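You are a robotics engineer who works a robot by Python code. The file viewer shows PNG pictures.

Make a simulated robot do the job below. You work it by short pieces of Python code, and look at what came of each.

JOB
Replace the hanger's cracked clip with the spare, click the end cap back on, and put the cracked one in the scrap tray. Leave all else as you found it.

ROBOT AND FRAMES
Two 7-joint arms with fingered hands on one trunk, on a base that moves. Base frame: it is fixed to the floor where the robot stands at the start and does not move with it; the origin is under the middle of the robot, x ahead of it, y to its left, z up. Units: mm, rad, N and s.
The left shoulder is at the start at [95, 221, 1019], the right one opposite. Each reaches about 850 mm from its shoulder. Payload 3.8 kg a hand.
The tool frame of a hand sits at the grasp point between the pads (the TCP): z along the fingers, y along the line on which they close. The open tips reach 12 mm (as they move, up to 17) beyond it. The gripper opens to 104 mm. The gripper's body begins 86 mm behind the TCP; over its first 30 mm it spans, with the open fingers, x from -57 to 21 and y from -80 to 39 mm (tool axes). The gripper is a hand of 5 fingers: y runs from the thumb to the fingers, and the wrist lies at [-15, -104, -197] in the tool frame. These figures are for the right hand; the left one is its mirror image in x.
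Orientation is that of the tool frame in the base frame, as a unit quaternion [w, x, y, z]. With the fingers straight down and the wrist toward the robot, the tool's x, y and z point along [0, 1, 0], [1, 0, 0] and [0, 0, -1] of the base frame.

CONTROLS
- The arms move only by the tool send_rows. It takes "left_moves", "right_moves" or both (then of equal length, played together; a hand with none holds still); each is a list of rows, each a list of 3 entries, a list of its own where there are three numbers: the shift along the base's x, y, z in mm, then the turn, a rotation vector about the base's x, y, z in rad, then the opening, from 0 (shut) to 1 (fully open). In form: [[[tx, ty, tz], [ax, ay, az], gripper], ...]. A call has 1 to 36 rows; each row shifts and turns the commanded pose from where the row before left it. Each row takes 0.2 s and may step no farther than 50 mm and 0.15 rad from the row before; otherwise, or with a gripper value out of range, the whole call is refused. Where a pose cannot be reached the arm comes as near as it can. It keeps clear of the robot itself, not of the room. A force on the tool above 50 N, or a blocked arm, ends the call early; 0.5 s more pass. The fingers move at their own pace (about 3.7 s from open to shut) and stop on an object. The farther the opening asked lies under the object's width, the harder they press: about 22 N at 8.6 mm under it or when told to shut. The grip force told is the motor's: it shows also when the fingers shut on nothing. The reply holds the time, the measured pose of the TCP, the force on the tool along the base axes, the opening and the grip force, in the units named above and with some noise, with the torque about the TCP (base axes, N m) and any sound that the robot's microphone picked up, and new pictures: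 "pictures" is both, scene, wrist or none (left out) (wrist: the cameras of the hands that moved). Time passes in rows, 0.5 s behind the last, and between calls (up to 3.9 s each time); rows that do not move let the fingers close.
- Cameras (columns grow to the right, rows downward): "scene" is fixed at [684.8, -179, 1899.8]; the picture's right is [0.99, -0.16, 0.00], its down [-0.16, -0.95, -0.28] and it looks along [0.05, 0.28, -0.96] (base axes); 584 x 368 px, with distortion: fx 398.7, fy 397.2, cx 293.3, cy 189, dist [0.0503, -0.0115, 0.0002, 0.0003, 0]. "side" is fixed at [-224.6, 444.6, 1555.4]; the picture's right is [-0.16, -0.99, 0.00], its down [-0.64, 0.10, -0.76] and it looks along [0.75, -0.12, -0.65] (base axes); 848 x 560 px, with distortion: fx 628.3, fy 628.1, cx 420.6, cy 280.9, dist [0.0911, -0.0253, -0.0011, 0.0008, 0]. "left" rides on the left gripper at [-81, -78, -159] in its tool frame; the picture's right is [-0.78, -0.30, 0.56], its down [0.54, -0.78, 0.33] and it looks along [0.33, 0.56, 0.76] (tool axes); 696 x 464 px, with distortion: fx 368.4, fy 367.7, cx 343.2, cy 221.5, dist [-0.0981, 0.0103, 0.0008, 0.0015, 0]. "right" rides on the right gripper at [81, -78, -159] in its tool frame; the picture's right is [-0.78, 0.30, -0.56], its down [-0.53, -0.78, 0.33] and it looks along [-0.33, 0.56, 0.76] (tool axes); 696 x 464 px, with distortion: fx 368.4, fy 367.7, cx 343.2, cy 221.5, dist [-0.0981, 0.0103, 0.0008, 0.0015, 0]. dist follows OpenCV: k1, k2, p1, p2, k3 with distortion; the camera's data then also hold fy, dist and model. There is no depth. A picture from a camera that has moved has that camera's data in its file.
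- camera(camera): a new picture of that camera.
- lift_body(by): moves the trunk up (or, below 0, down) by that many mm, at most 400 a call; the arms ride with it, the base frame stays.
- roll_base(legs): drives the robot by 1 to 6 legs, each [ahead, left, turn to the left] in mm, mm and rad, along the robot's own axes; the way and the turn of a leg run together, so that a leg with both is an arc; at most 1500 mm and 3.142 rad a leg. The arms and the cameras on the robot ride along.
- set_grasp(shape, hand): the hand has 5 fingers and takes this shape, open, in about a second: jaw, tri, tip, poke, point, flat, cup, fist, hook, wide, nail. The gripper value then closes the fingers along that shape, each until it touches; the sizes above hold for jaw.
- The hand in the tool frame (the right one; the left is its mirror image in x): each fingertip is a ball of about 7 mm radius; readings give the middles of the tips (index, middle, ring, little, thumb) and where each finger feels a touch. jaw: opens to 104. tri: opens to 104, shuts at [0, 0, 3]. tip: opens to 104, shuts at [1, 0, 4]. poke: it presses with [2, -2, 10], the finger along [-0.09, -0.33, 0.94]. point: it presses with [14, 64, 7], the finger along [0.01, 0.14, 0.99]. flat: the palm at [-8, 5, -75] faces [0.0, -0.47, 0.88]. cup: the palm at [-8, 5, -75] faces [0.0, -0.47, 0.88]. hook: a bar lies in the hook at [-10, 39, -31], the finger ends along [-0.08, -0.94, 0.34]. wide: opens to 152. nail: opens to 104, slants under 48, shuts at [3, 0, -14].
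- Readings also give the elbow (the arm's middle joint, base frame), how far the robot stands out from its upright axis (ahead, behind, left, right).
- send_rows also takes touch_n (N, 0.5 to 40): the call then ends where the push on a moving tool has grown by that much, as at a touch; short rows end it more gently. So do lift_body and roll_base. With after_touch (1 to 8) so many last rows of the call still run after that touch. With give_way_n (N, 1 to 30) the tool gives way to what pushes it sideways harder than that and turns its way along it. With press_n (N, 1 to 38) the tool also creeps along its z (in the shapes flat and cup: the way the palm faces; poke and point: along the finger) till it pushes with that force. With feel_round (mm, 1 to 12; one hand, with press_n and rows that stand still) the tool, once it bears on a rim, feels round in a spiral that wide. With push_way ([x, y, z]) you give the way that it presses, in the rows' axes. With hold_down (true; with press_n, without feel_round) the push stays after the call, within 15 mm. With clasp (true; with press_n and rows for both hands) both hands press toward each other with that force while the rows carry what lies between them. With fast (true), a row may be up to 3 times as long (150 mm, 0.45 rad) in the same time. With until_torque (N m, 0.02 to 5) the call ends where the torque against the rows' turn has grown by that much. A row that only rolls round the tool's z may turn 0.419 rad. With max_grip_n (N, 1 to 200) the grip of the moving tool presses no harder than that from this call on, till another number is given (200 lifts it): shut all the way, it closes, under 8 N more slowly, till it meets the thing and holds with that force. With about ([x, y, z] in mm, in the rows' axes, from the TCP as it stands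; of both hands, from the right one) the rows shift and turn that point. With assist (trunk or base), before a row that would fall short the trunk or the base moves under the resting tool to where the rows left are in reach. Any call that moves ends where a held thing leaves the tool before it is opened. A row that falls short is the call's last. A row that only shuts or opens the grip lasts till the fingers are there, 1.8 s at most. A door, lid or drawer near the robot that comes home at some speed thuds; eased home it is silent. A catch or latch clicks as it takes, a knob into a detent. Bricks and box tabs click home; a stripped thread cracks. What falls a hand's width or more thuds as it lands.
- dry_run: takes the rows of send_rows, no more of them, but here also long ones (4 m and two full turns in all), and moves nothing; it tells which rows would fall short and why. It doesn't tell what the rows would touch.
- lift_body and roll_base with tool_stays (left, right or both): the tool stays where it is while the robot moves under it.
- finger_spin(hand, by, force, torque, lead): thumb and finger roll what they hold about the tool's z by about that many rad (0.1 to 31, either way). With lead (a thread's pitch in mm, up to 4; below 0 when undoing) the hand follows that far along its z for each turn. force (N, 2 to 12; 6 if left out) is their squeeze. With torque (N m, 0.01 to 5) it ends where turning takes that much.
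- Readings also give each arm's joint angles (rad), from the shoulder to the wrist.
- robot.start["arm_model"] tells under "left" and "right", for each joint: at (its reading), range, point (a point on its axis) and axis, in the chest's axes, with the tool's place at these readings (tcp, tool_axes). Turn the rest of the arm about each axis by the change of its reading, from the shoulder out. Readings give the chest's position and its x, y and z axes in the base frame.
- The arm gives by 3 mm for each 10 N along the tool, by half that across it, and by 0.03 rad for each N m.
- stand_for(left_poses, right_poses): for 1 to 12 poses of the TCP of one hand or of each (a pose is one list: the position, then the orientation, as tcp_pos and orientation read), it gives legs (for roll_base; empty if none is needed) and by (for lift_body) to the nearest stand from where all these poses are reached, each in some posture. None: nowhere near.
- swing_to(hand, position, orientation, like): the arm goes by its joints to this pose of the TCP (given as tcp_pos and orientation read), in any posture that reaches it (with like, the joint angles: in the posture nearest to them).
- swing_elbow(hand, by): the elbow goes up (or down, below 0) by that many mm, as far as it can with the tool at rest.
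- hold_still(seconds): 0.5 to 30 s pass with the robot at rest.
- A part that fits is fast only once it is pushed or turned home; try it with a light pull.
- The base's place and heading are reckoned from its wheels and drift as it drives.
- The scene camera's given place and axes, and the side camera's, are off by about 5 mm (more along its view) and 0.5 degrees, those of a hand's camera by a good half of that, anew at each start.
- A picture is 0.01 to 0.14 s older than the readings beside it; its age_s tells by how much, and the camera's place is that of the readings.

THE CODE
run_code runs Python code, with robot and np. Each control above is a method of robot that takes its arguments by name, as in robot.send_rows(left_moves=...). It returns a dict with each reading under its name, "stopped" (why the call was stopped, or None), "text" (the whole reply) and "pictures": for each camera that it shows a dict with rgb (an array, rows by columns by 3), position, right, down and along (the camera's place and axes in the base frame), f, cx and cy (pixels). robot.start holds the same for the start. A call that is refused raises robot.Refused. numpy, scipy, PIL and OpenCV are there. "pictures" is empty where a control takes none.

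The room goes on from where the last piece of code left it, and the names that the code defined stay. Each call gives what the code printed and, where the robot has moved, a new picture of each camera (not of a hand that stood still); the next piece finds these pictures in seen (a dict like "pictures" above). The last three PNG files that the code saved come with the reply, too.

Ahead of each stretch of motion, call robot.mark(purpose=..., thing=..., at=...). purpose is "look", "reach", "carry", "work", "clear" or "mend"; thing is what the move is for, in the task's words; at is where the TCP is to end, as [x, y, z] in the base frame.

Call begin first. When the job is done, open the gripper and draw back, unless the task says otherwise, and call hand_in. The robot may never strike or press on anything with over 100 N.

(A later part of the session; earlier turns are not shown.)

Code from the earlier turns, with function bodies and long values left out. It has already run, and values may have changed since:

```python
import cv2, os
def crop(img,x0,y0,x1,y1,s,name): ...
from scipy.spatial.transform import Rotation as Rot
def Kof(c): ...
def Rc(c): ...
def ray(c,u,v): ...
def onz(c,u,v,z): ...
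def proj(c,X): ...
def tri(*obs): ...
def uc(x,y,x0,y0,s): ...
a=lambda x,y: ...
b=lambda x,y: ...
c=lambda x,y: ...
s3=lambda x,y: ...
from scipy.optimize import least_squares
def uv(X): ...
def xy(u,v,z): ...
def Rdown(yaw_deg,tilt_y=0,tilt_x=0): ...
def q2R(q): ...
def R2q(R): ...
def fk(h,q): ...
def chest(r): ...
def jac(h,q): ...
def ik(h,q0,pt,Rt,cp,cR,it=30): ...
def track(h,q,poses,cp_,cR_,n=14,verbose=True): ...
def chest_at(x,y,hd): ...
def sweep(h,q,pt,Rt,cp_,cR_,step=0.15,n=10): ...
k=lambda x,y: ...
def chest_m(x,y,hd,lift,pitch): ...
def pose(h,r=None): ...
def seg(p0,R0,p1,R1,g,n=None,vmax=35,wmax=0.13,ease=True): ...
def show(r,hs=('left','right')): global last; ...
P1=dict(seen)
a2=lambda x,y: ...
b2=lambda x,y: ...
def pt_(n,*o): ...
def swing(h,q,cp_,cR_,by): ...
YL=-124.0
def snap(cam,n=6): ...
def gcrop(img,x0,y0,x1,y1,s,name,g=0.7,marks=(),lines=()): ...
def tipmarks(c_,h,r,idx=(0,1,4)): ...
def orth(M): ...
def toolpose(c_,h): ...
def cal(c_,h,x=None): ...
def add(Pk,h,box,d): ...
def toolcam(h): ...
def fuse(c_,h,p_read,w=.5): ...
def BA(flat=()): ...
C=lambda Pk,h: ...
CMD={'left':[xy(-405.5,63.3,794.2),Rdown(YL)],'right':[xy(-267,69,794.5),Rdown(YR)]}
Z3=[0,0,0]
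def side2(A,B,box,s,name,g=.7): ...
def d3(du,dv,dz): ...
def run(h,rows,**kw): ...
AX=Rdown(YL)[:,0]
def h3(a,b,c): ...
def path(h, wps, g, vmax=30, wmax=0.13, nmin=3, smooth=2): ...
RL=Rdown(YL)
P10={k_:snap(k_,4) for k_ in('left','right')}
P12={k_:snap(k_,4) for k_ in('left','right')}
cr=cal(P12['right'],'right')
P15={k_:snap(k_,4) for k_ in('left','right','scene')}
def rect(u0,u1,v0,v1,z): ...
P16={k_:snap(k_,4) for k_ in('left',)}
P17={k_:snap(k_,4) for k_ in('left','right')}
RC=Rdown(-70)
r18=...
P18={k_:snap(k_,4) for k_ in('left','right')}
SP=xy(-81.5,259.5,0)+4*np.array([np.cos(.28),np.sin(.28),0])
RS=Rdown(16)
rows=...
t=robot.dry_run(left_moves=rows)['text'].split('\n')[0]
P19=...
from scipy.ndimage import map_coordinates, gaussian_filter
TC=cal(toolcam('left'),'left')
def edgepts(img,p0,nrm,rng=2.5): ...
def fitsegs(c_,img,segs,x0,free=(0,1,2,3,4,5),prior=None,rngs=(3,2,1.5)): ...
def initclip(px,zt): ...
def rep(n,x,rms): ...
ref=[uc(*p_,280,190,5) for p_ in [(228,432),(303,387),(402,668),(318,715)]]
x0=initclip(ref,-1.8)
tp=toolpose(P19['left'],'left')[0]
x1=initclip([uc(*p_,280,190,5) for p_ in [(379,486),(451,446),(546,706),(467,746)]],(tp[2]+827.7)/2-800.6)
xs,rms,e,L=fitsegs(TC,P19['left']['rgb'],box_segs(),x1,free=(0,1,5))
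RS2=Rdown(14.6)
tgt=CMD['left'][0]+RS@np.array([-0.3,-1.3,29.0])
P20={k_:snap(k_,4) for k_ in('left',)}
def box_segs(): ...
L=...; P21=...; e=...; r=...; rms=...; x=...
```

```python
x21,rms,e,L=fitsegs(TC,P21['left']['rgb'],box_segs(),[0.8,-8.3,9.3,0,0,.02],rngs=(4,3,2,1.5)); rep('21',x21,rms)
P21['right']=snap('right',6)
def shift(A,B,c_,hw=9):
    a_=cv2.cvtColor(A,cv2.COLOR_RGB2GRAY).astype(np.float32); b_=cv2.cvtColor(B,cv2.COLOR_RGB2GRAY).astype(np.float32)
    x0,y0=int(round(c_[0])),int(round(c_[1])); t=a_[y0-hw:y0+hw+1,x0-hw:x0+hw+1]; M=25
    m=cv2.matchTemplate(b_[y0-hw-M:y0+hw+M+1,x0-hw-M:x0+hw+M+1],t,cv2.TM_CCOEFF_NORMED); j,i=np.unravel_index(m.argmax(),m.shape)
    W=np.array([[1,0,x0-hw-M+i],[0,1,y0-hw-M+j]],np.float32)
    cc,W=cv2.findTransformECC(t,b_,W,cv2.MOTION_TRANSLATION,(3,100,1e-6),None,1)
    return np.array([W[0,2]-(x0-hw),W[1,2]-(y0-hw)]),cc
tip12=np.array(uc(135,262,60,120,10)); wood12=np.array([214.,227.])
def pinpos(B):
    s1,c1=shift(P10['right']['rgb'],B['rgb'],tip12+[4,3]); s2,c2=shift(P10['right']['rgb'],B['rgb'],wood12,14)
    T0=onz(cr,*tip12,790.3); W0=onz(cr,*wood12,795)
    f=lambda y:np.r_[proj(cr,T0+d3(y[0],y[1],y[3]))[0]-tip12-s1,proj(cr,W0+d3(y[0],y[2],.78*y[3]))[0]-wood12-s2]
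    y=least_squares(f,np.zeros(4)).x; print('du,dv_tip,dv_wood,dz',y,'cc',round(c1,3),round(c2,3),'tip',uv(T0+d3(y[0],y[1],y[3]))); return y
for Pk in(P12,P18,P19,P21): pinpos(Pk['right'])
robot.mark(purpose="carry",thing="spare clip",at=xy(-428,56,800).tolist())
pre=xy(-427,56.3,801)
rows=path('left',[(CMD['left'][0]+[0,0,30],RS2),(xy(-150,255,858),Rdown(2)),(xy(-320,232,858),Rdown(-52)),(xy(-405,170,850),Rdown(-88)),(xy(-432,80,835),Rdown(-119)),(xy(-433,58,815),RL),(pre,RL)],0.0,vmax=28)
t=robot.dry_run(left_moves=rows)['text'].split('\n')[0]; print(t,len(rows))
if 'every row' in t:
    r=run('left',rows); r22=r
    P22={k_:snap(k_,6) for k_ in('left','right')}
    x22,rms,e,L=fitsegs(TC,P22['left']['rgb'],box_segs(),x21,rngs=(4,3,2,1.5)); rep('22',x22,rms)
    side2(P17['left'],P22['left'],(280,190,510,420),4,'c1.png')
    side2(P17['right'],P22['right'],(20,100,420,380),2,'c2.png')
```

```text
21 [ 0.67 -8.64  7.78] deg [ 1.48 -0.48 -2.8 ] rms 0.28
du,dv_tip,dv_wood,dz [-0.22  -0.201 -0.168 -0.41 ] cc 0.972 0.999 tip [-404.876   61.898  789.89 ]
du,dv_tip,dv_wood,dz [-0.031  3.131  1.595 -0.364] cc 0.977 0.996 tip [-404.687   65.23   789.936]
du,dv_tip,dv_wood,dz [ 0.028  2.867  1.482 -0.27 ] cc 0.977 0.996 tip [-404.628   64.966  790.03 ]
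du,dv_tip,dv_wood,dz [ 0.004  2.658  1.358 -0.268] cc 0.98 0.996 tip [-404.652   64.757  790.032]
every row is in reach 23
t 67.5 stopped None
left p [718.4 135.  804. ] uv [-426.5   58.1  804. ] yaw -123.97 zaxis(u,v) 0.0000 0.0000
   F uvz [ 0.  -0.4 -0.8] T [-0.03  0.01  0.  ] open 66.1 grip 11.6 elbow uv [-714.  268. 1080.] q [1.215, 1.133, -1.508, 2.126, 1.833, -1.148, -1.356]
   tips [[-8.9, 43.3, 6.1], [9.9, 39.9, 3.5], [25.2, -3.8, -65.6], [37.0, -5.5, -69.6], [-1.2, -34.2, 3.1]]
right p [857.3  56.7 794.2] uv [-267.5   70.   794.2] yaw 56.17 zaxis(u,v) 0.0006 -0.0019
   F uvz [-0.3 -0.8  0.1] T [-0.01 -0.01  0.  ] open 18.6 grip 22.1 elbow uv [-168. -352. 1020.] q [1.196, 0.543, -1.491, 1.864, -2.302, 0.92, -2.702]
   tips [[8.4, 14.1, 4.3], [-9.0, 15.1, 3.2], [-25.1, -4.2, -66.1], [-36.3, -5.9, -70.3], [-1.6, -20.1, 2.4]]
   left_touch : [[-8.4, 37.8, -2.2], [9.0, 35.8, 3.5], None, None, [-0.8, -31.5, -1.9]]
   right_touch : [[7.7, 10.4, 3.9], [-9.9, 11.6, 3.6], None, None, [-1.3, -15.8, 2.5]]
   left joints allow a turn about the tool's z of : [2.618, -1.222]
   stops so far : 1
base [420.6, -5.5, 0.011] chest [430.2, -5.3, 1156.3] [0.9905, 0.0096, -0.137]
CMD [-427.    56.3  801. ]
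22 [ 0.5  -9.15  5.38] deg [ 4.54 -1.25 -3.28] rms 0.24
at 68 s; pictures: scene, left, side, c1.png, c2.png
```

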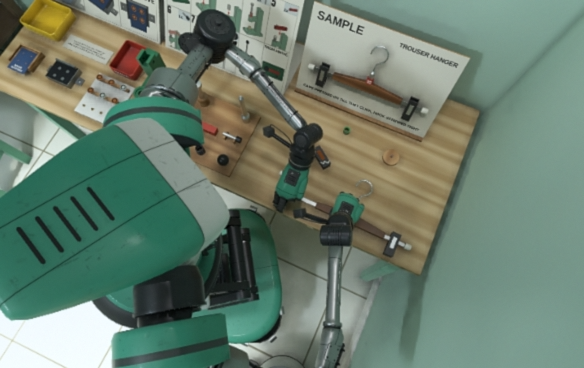

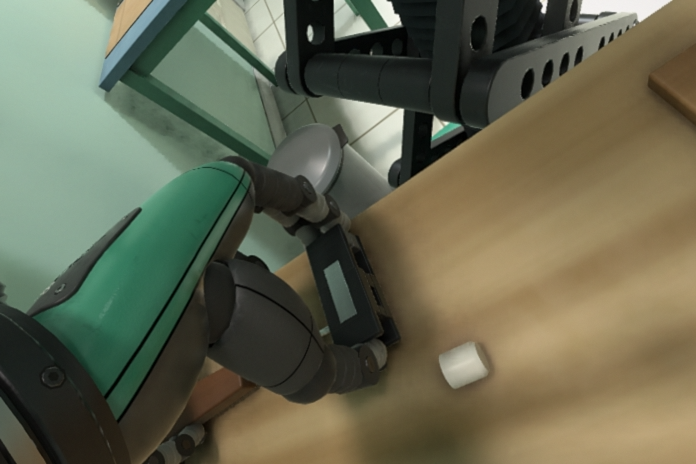

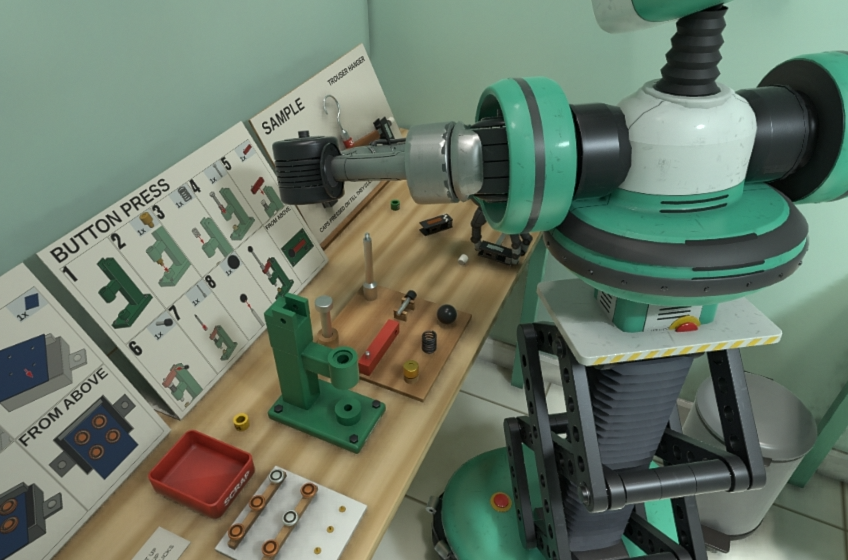

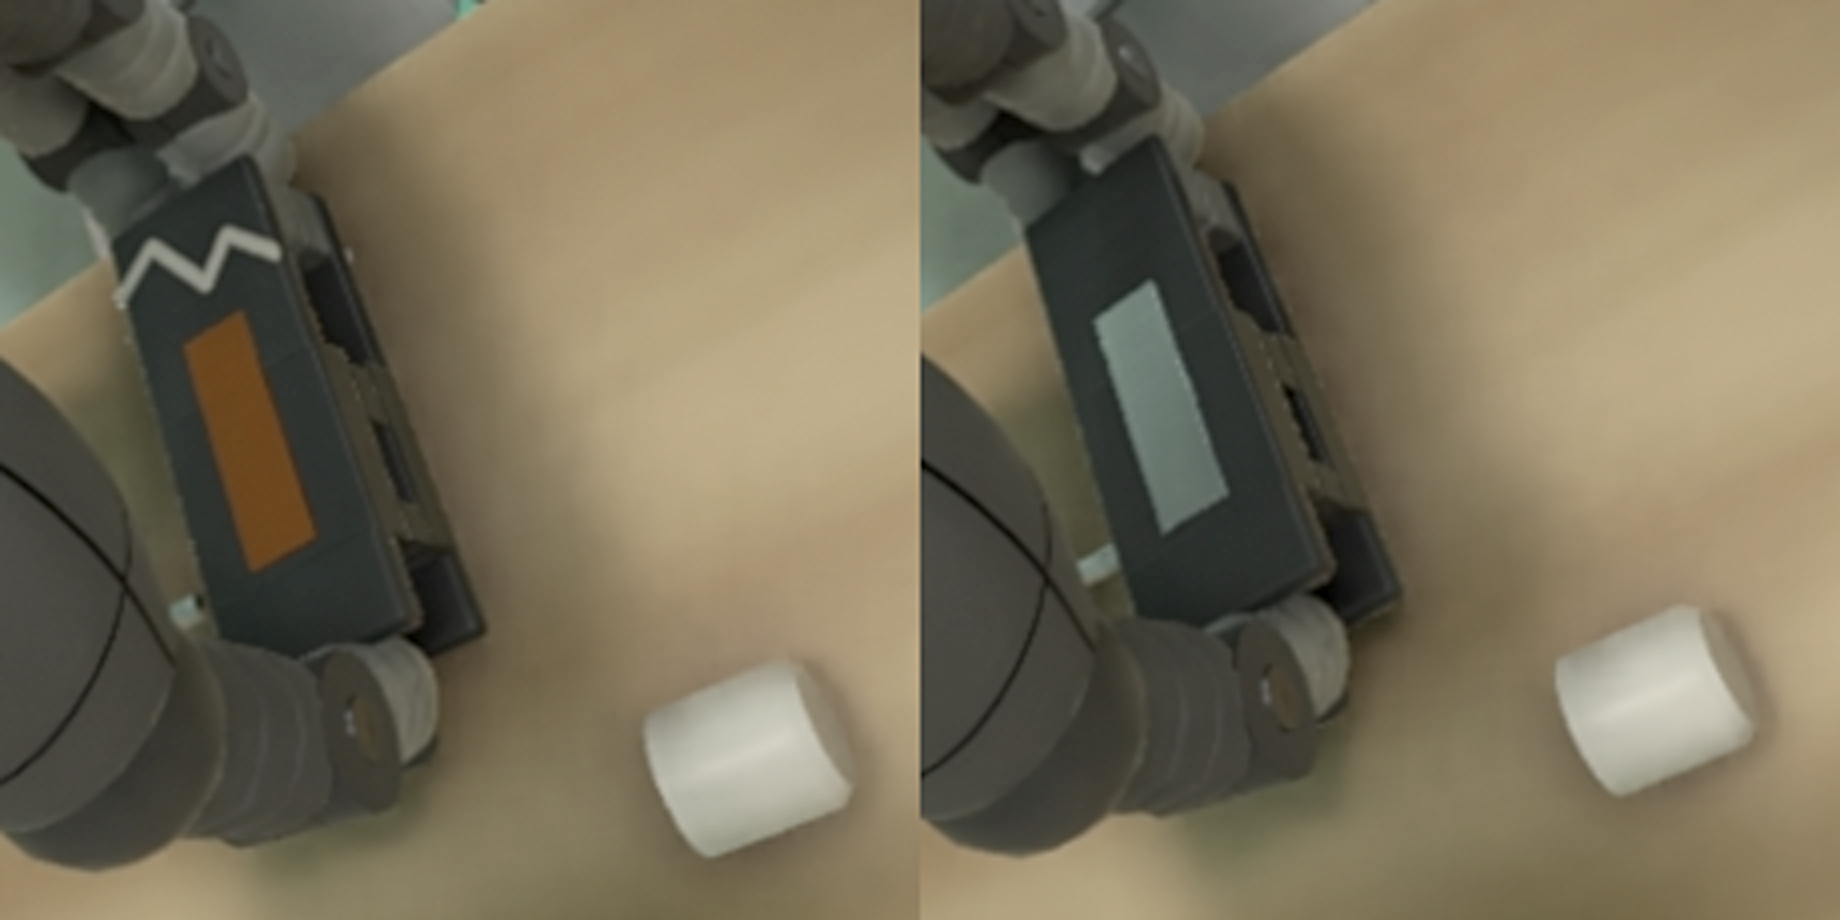

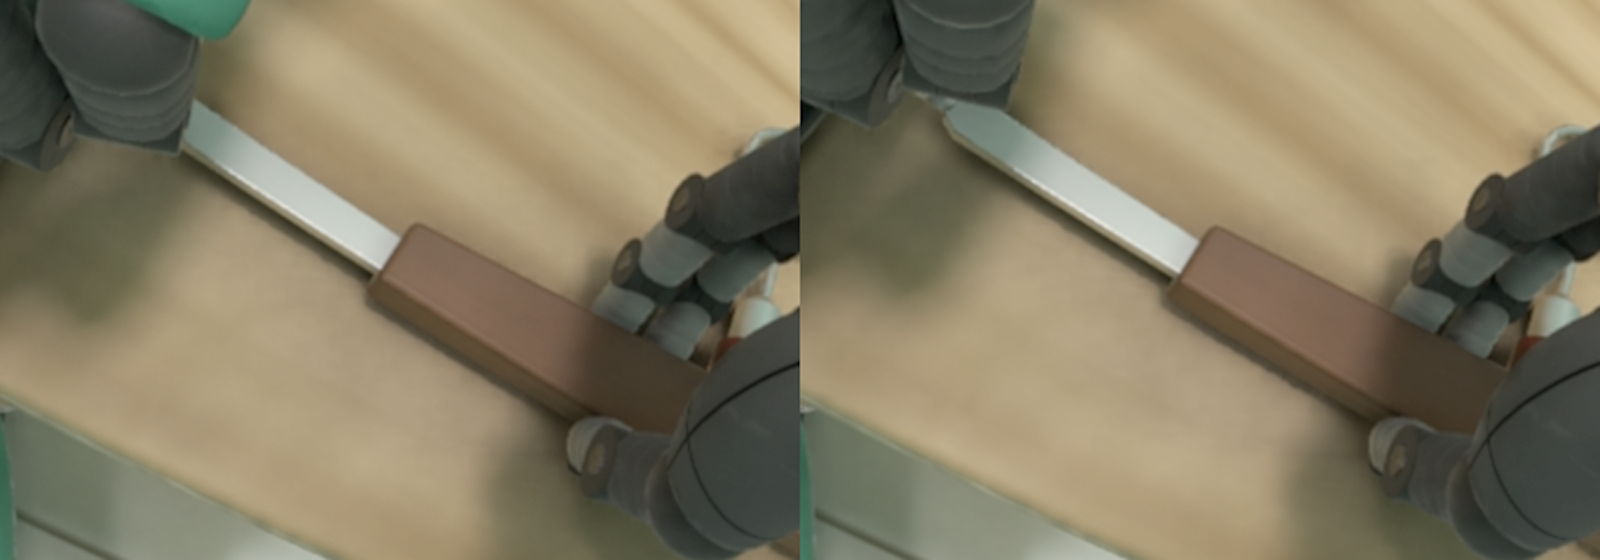

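```python
def inclip(x,p_): return Rot.from_rotvec(x[3:]).inv().apply(p_-x[:3])
x16=fitsegs(TC,P16['left']['rgb'],box_segs(),[2.6,-12.3,9,0,0,.02])[0]; x15=fitsegs(TC,P15['left']['rgb'],box_segs(),[2.3,-12.5,11,0,0,.0])[0]; x17=fitsegs(TC,P17['left']['rgb'],box_segs(),[2.6,-12.3,9,0,0,.02])[0]
print('pin in clip 16',[inclip(x16,onz(TC,*uc(*p_,280,190,5),x16[2])) for p_ in[(708,461),(637,503)]])
print('pin in clip 15',[inclip(x15,onz(TC,*uc(*p_,280,190,5),x15[2])) for p_ in[(724,473),(652,515)]])
print('pin in clip 17',inclip(x17,onz(TC,*uc(186,611,280,190,4),9.5)))
tp=toolpose(P22['left'],'left')[0]; pm=(tp+np.array(r22['left_tcp_pos']))/2; print(uv(tp),uv(pm),uv(toolpose(P17['left'],'left')[0]))
pin_t=onz(TC,*uc(1098-920,566,280,190,4),pm[2]-790); print('pin tool',pin_t,'base',uv(pm+RL@pin_t))
Rin=Rot.from_rotvec(x22[3:]-np.radians([0,-1.1,0.2])).as_matrix()
Rnew=Rdown(YL-0.4)@Rin.T
slot=xy(-424,uv(pm+RL@pin_t)[1],792.5); pnew=slot-Rnew@x22[:3]; print(uv(pnew),np.degrees(Rot.from_matrix(Rnew@RL.T).as_rotvec()))
CMD['left']=[pm,RL]
robot.mark(purpose="carry",thing="spare clip",at=(pnew-[0,0,2]).tolist())
r=run('left',path('left',[(pnew,Rnew)],0.0,vmax=3)+[[[0,0,-.7],Z3,0.0]]*7,touch_n=1.5); r23=r
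P23={k_:snap(k_,6) for k_ in('left','right')}
x23,rms,e,L=fitsegs(TC,P23['left']['rgb'],box_segs(),x22,rngs=(4,3,2,1.5)); rep('23',x23,rms)
def slotlines(x): 
    T=lambda Pp:Rot.from_rotvec(x[3:]).apply(Pp)+x[:3]
    return [proj(TC,T([[-30,y_,0],[35,y_,0]])) for y_ in(-5.5,0,5.5)]
gcrop(P23['left']['rgb'],300,270,410,370,10,'c1.png',lines=slotlines(x23))
side2(P22['right'],P23['right'],(20,100,260,280),4,'c2.png')
```

```text
pin in clip 16 [array([-38.551,  -0.948,   0.847]), array([-30.22 ,  -1.108,   0.67 ])]
pin in clip 15 [array([-38.437,  -1.102,   0.666]), array([-29.961,  -1.284,   0.518])]
pin in clip 17 [23.99  -4.066  0.516]
[-427.21    58.142  803.848] [-426.864   58.128  803.924] [-426.833   51.173  798.937]
pin tool [28.439 -8.42  13.924] base [-398.382   66.399  790.   ]
[-425.16    57.76   798.583] [-3.838  2.421 -3.88 ]
t 69.6 stopped stopped in row 8 (left hand): the force on the tool changed by as much as was asked; the commanded pose now lies on the row's line, as far along as the tool got
left p [718.  133.5 794.6] uv [-426.    56.6  794.6] yaw -127.49 zaxis(u,v) -0.0027 -0.0752
   F uvz [-0.3  0.9  1.2] T [-0.07  0.04 -0.01] open 66.0 grip 12.5 elbow uv [-707.  270. 1074.] q [1.182, 1.107, -1.497, 2.049, 1.916, -1.178, -1.496]
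   tips [[-8.9, 43.3, 6.1], [9.9, 39.9, 3.5], [25.2, -3.8, -65.6], [37.0, -5.5, -69.6], [0.1, -33.5, 2.7]]
right p [857.2  56.5 794.1] uv [-267.5   69.8  794.1] yaw 56.17 zaxis(u,v) 0.0006 -0.0019
   F uvz [-0.7 -0.   0.2] T [-0.    0.04  0.01] open 18.6 grip 21.6 elbow uv [-168. -352. 1020.] q [1.196, 0.543, -1.491, 1.864, -2.302, 0.92, -2.702]
   tips [[8.4, 14.1, 4.3], [-9.0, 15.1, 3.2], [-25.1, -4.2, -66.1], [-36.3, -5.9, -70.3], [-1.6, -20.1, 2.4]]
   left_touch : [[-8.2, 37.4, -1.5], [9.0, 36.3, 3.0], None, None, [1.0, -30.7, -2.9]]
   right_touch : [[8.1, 10.5, 4.0], [-10.7, 11.7, 3.2], None, None, [-1.2, -16.1, 3.2]]
   left joints allow a turn about the tool's z of : [2.443, -1.396]
   stops so far : 1
   stopped in row 8 (left hand) : the force on the tool changed by as much as was asked; the commanded pose now lies on the row's line, as far along as the tool got
base [420.6, -5.5, 0.011] chest [430.1, -5.5, 1156.3] [0.9905, 0.0096, -0.1369]
CMD [-426.    56.6  794.6]
23 [ 1.05 -9.56  4.62] deg [ 4.84 -1.5  -2.21] rms 0.19
at 70 s; pictures: scene, left, side, c1.png, c2.png
```

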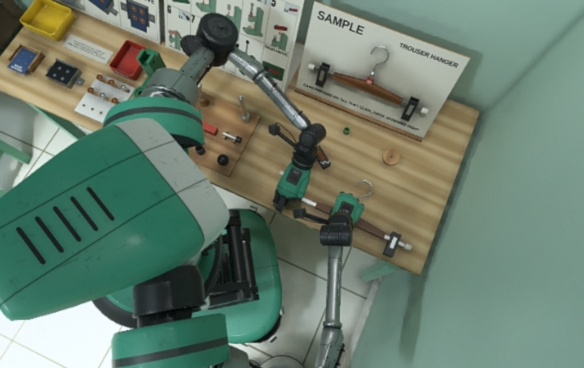

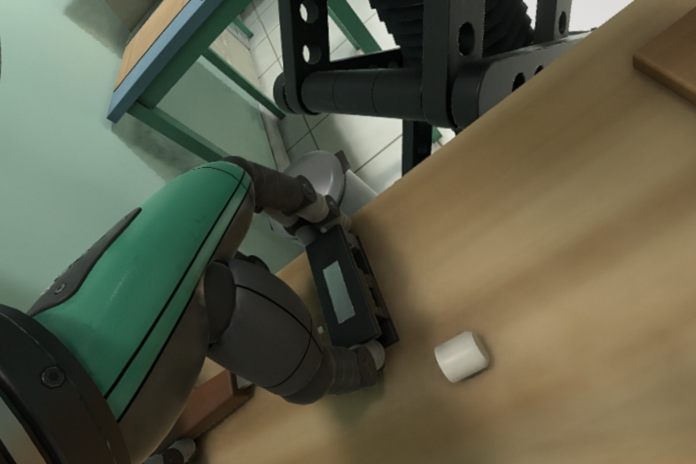

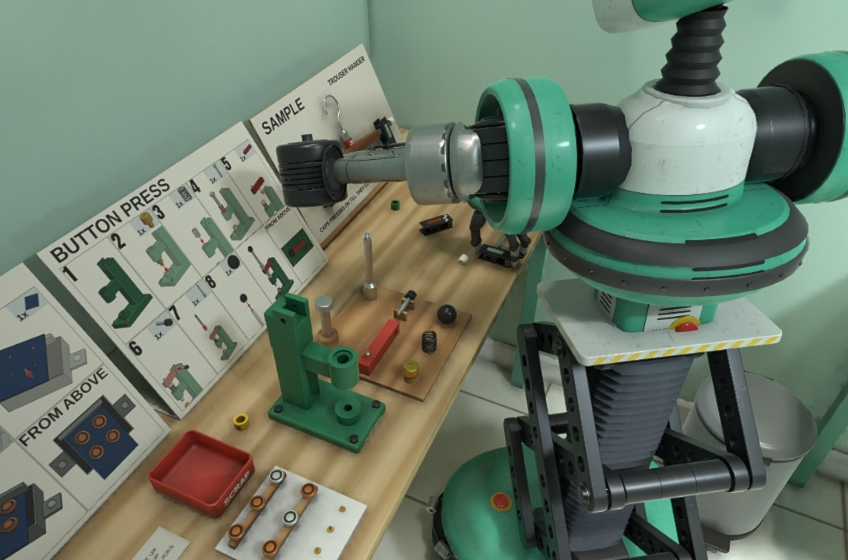

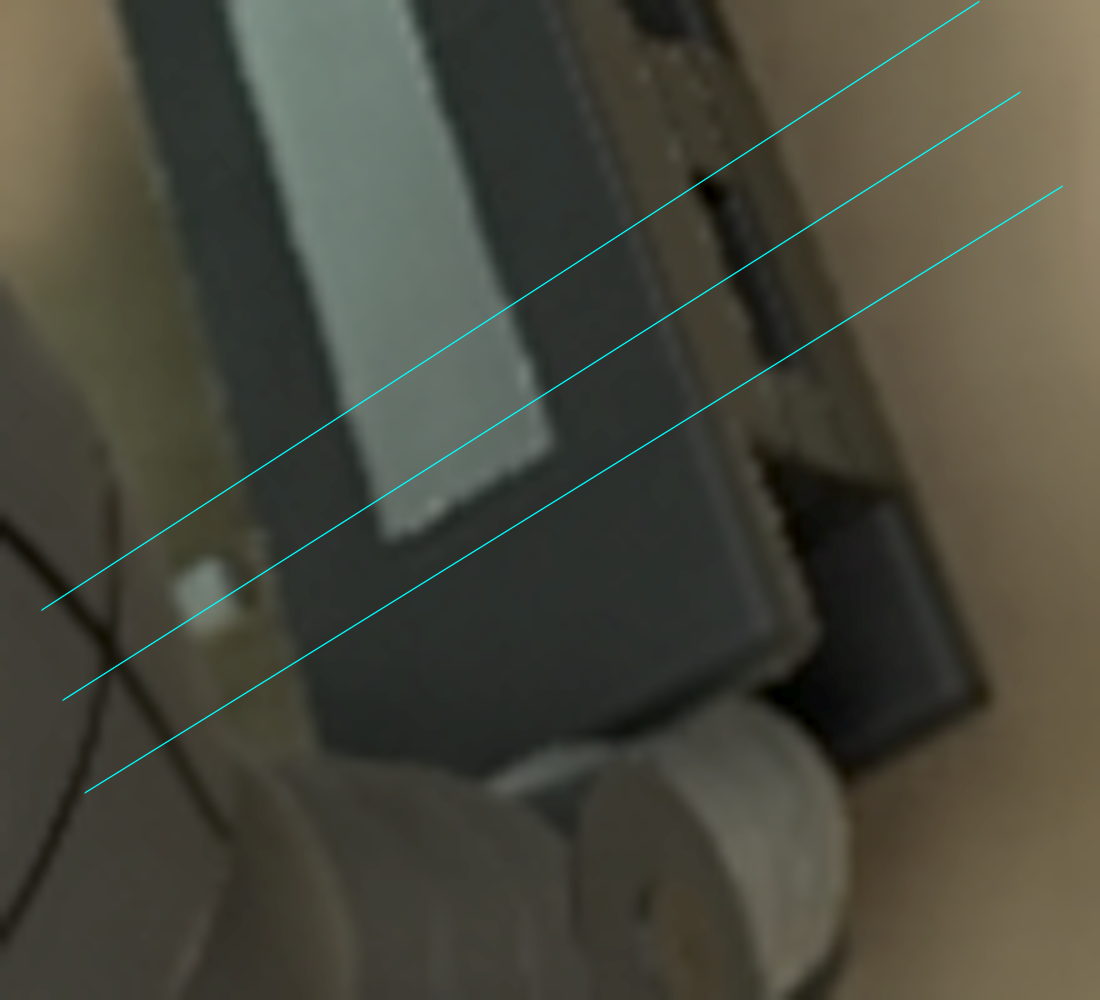

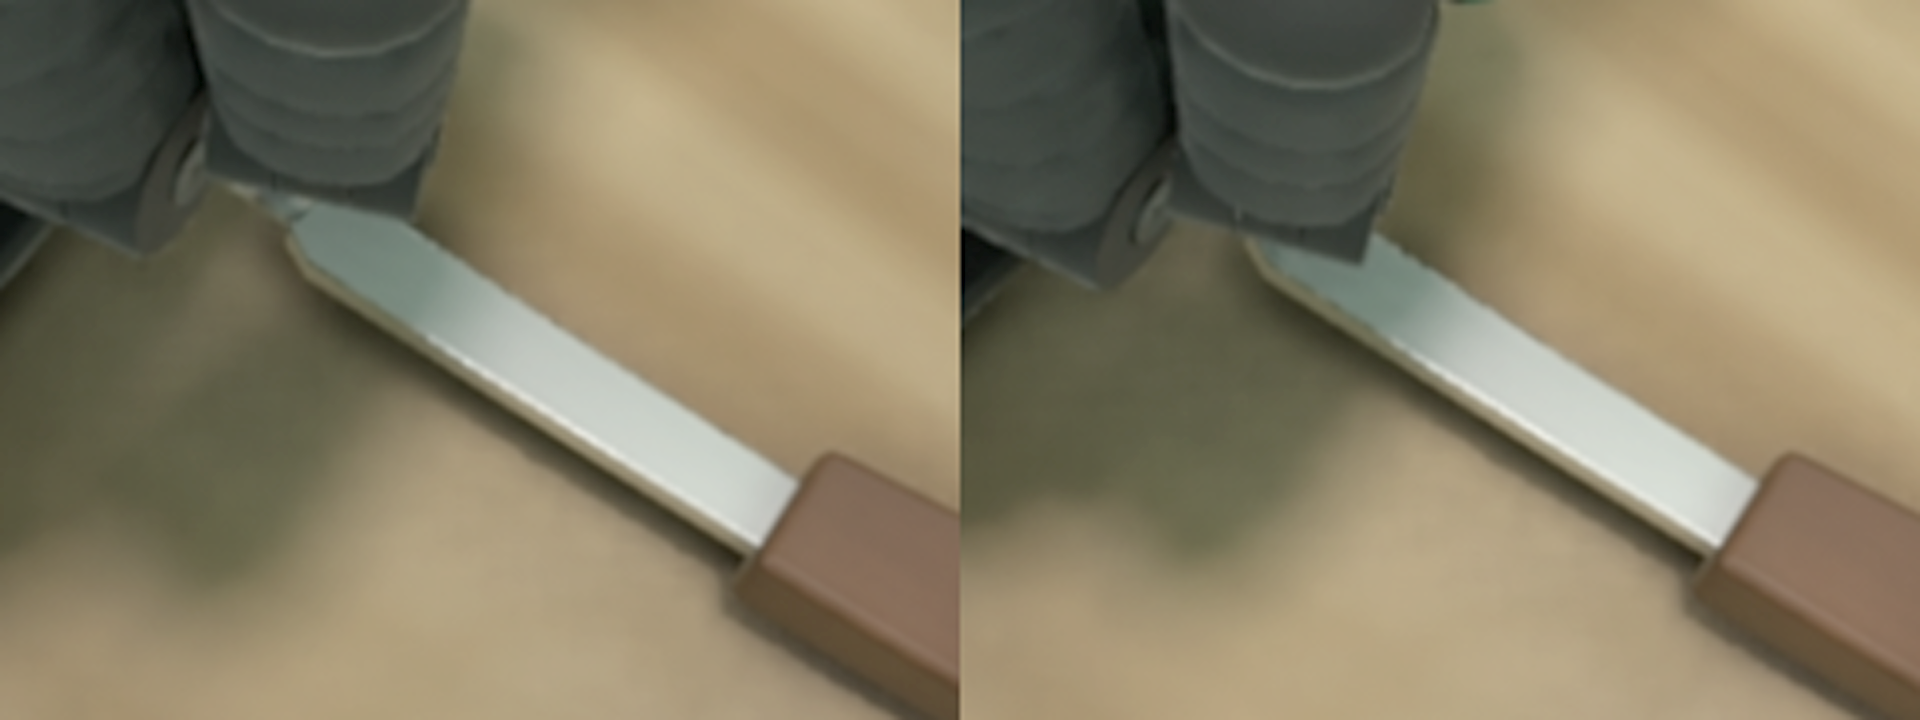

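```python
CMD['left']=[(np.array(r23['left_tcp_pos'])+toolpose(P23['left'],'left')[0])/2,Rnew]
robot.mark(purpose="work",thing="spare clip",at=(CMD['left'][0]+59*AX).tolist())
r=run('right',[[[0,0,0.8],Z3,0.0]])
P24={'right':snap('right',6)}
print(shift(P23['right']['rgb'],P24['right']['rgb'],wood12,14),shift(P23['right']['rgb'],P24['right']['rgb'],(465,120),22))
print('per mm z',proj(cr,xy(-194,290,788)-[0,0,1])-proj(cr,xy(-194,290,788)))
r=run('left',[[h3(2.5,-.6,.1),Z3,0.0]]*2+[[h3(1.5,0,0),Z3,0.0]]*14,touch_n=2.5); r24=r
P24={k_:snap(k_,6) for k_ in('left','right')}
x24,rms,e,L=fitsegs(TC,P24['left']['rgb'],box_segs(),x23,rngs=(4,3,2,1.5)); rep('24',x24,rms)
gcrop(P24['left']['rgb'],300,270,410,370,10,'c1.png',lines=slotlines(x24))
```

```text
t 70.1 stopped None
left p [718.  133.5 794.7] uv [-426.    56.6  794.7] yaw -127.60 zaxis(u,v) -0.0027 -0.0752
   F uvz [-0.1  0.7  2.1] T [-0.01  0.    0.01] open 64.1 grip 12.1 elbow uv [-707.  270. 1074.] q [1.182, 1.107, -1.497, 2.051, 1.916, -1.178, -1.494]
   tips [[-8.2, 43.3, 4.8], [9.9, 39.9, 3.5], [25.2, -3.8, -65.6], [37.0, -5.5, -69.6], [0.1, -33.5, 2.7]]
right p [857.3  56.5 794.5] uv [-267.4   69.9  794.5] yaw 56.17 zaxis(u,v) 0.0006 -0.0019
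   F uvz [ 0.1 -0.  -1.4] T [-0.01  0.01 -0.03] open 18.6 grip 21.9 elbow uv [-168. -352. 1020.] q [1.196, 0.543, -1.491, 1.864, -2.3, 0.922, -2.702]
   tips [[8.4, 14.1, 4.3], [-9.0, 15.1, 3.2], [-25.1, -4.2, -66.1], [-36.3, -5.9, -70.3], [-1.6, -20.1, 2.4]]
   left_touch : [None, [9.1, 36.3, 3.4], None, None, [1.2, -30.4, -1.6]]
   right_touch : [[7.9, 9.3, 4.1], [-10.0, 11.8, 3.2], None, None, [-0.7, -15.7, 2.9]]
   right joints allow a turn about the tool's z of : [1.92, -0.175]
   stops so far : 1
base [420.6, -5.5, 0.011] chest [430.1, -5.4, 1156.3] [0.9905, 0.0096, -0.1369]
CMD [-267.    69.   795.3]
(array([ 0.064, -0.07 ], dtype=float32), 0.9997369990836951) (array([-0.193, -0.013], dtype=float32), 0.9988683787922656)
per mm z [[-0.822  0.542]]
t 74.8 stopped stopped in row 16 (left hand): the force on the tool changed by as much as was asked; the commanded pose now lies on the row's line, as far along as the tool got
left p [739.4 118.6 795.1] uv [-399.9   56.1  795.1] yaw -127.49 zaxis(u,v) -0.0027 -0.0752
   F uvz [ 0.7 -0.2  0.9] T [-0.03  0.01  0.  ] open 66.0 grip 11.5 elbow uv [-681.  267. 1067.] q [1.192, 1.025, -1.482, 1.976, 1.92, -1.197, -1.478]
   tips [[-8.3, 44.4, 6.1], [7.3, 39.9, 4.0], [25.2, -3.8, -65.6], [37.0, -5.5, -69.6], [0.1, -33.5, 2.7]]
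right p [856.   56.6 796.2] uv [-268.5   69.2  796.2] yaw 56.17 zaxis(u,v) 0.0006 -0.0019
   F uvz [ 0.4 -0.1  0.5] T [-0.01  0.    0.  ] open 18.6 grip 21.8 elbow uv [-168. -352. 1020.] q [1.197, 0.543, -1.489, 1.864, -2.3, 0.922, -2.704]
   tips [[8.4, 14.1, 4.3], [-9.0, 15.1, 3.2], [-25.1, -4.2, -66.1], [-36.3, -5.9, -70.3], [-1.6, -20.1, 2.4]]
   left_touch : [None, [8.0, 36.1, 3.0], None, None, [-0.3, -31.1, -2.7]]
   right_touch : [[7.8, 10.0, 4.6], [-9.4, 12.5, 2.6], None, None, [-1.0, -16.1, 3.4]]
   left joints allow a turn about the tool's z of : [1.571, -1.745]
   stops so far : 1
   stopped in row 16 (left hand) : the force on the tool changed by as much as was asked; the commanded pose now lies on the row's line, as far along as the tool got
base [420.6, -5.5, 0.011] chest [430.2, -5.5, 1156.3] [0.9905, 0.0095, -0.137]
CMD [-399.9   56.1  795.1]
24 [ 0.68 -9.35  4.81] deg [ 4.68 -1.42 -1.77] rms 0.18
at 75 s; pictures: scene, left, side, c1.png
```

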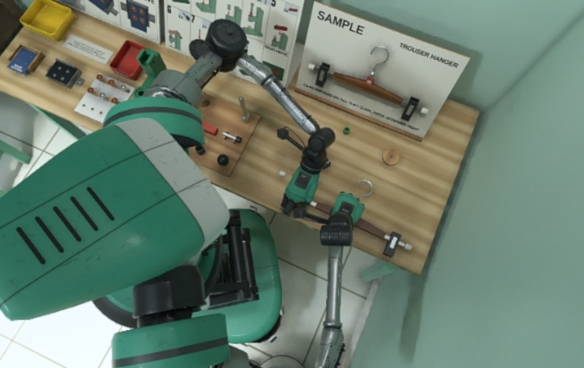

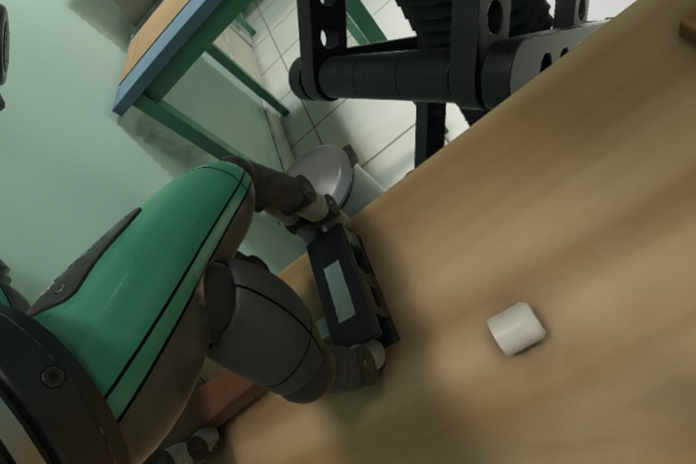

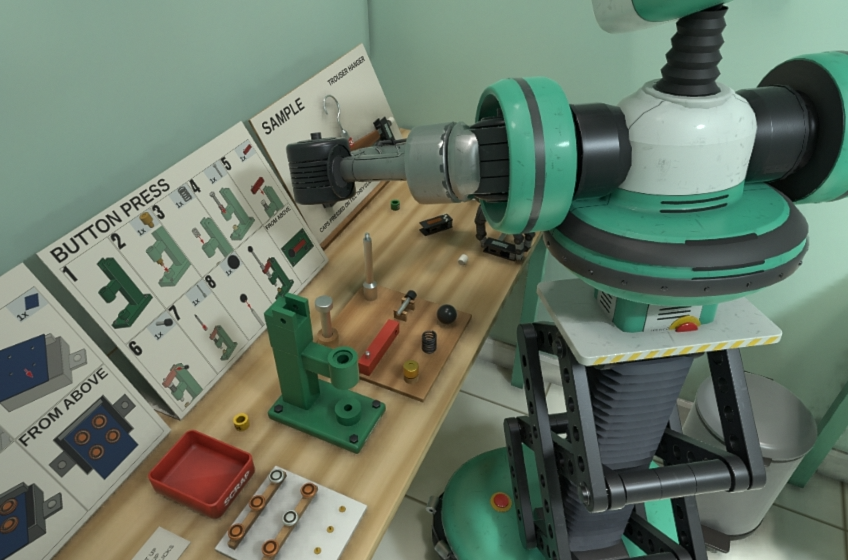

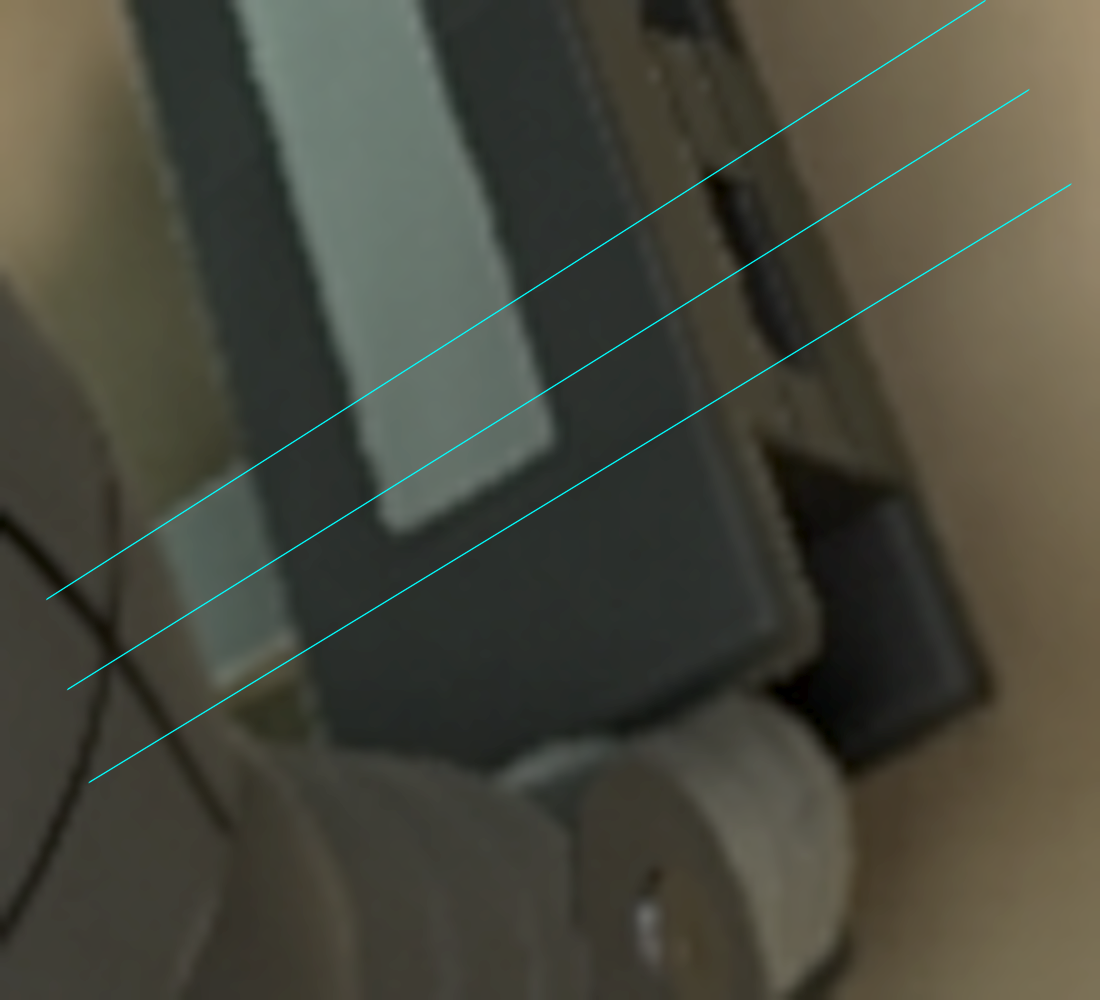

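```python
CMD['left']=[(np.array(r24['left_tcp_pos'])+toolpose(P24['left'],'left')[0])/2,Rnew]
r=run('left',[[h3(33/11,0,0),Z3,0.0]]*11,touch_n=5); r25=r
P25={k_:snap(k_,6) for k_ in('left','right')}
x25,rms,e,L=fitsegs(TC,P25['left']['rgb'],box_segs(),x24,rngs=(4,3,2,1.5)); rep('25',x25,rms)
side2(P16['left'],P25['left'],(280,190,440,410),5,'c1.png')
```

```text
t 77.5 stopped None
left p [767.2  99.6 794.8] uv [-366.3   55.7  794.8] yaw -127.49 zaxis(u,v) -0.0051 -0.0738
   F uvz [-1.3  0.3  0.9] T [-0.05 -0.01 -0.01] open 65.4 grip 12.1 elbow uv [-652.  265. 1058.] q [1.208, 0.916, -1.464, 1.866, 1.925, -1.227, -1.47]
   tips [[-8.3, 44.4, 6.1], [9.1, 40.3, 3.5], [25.2, -3.8, -65.6], [37.0, -5.5, -69.6], [-1.1, -33.1, 2.4]]
right p [856.1  56.6 796.2] uv [-268.5   69.3  796.2] yaw 56.17 zaxis(u,v) 0.0006 -0.0019
   F uvz [-0.5 -0.2  0.8] T [-0.01  0.02  0.  ] open 18.8 grip 21.9 elbow uv [-168. -352. 1020.] q [1.197, 0.543, -1.489, 1.864, -2.3, 0.922, -2.704]
   tips [[8.4, 14.1, 4.3], [-9.0, 15.1, 3.2], [-25.1, -4.2, -66.1], [-36.3, -5.9, -70.3], [0.1, -20.6, 2.5]]
   left_touch : [[-9.9, 37.7, -2.0], [8.3, 36.1, 2.8], None, None, [-1.0, -31.0, -2.1]]
   right_touch : [[8.1, 10.7, 4.2], [-10.4, 12.2, 3.5], None, None, [0.2, -16.2, 3.2]]
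   left joints allow a turn about the tool's z of : [1.222, -3.665]
   stops so far : 1
base [420.6, -5.5, 0.011] chest [430.2, -5.4, 1156.3] [0.9905, 0.0096, -0.137]
CMD [-367.    56.2  795.6]
25 [ 0.01 -9.16  4.95] deg [ 4.89 -1.17 -3.14] rms 0.34
at 78 s; pictures: scene, left, side, c1.png
```

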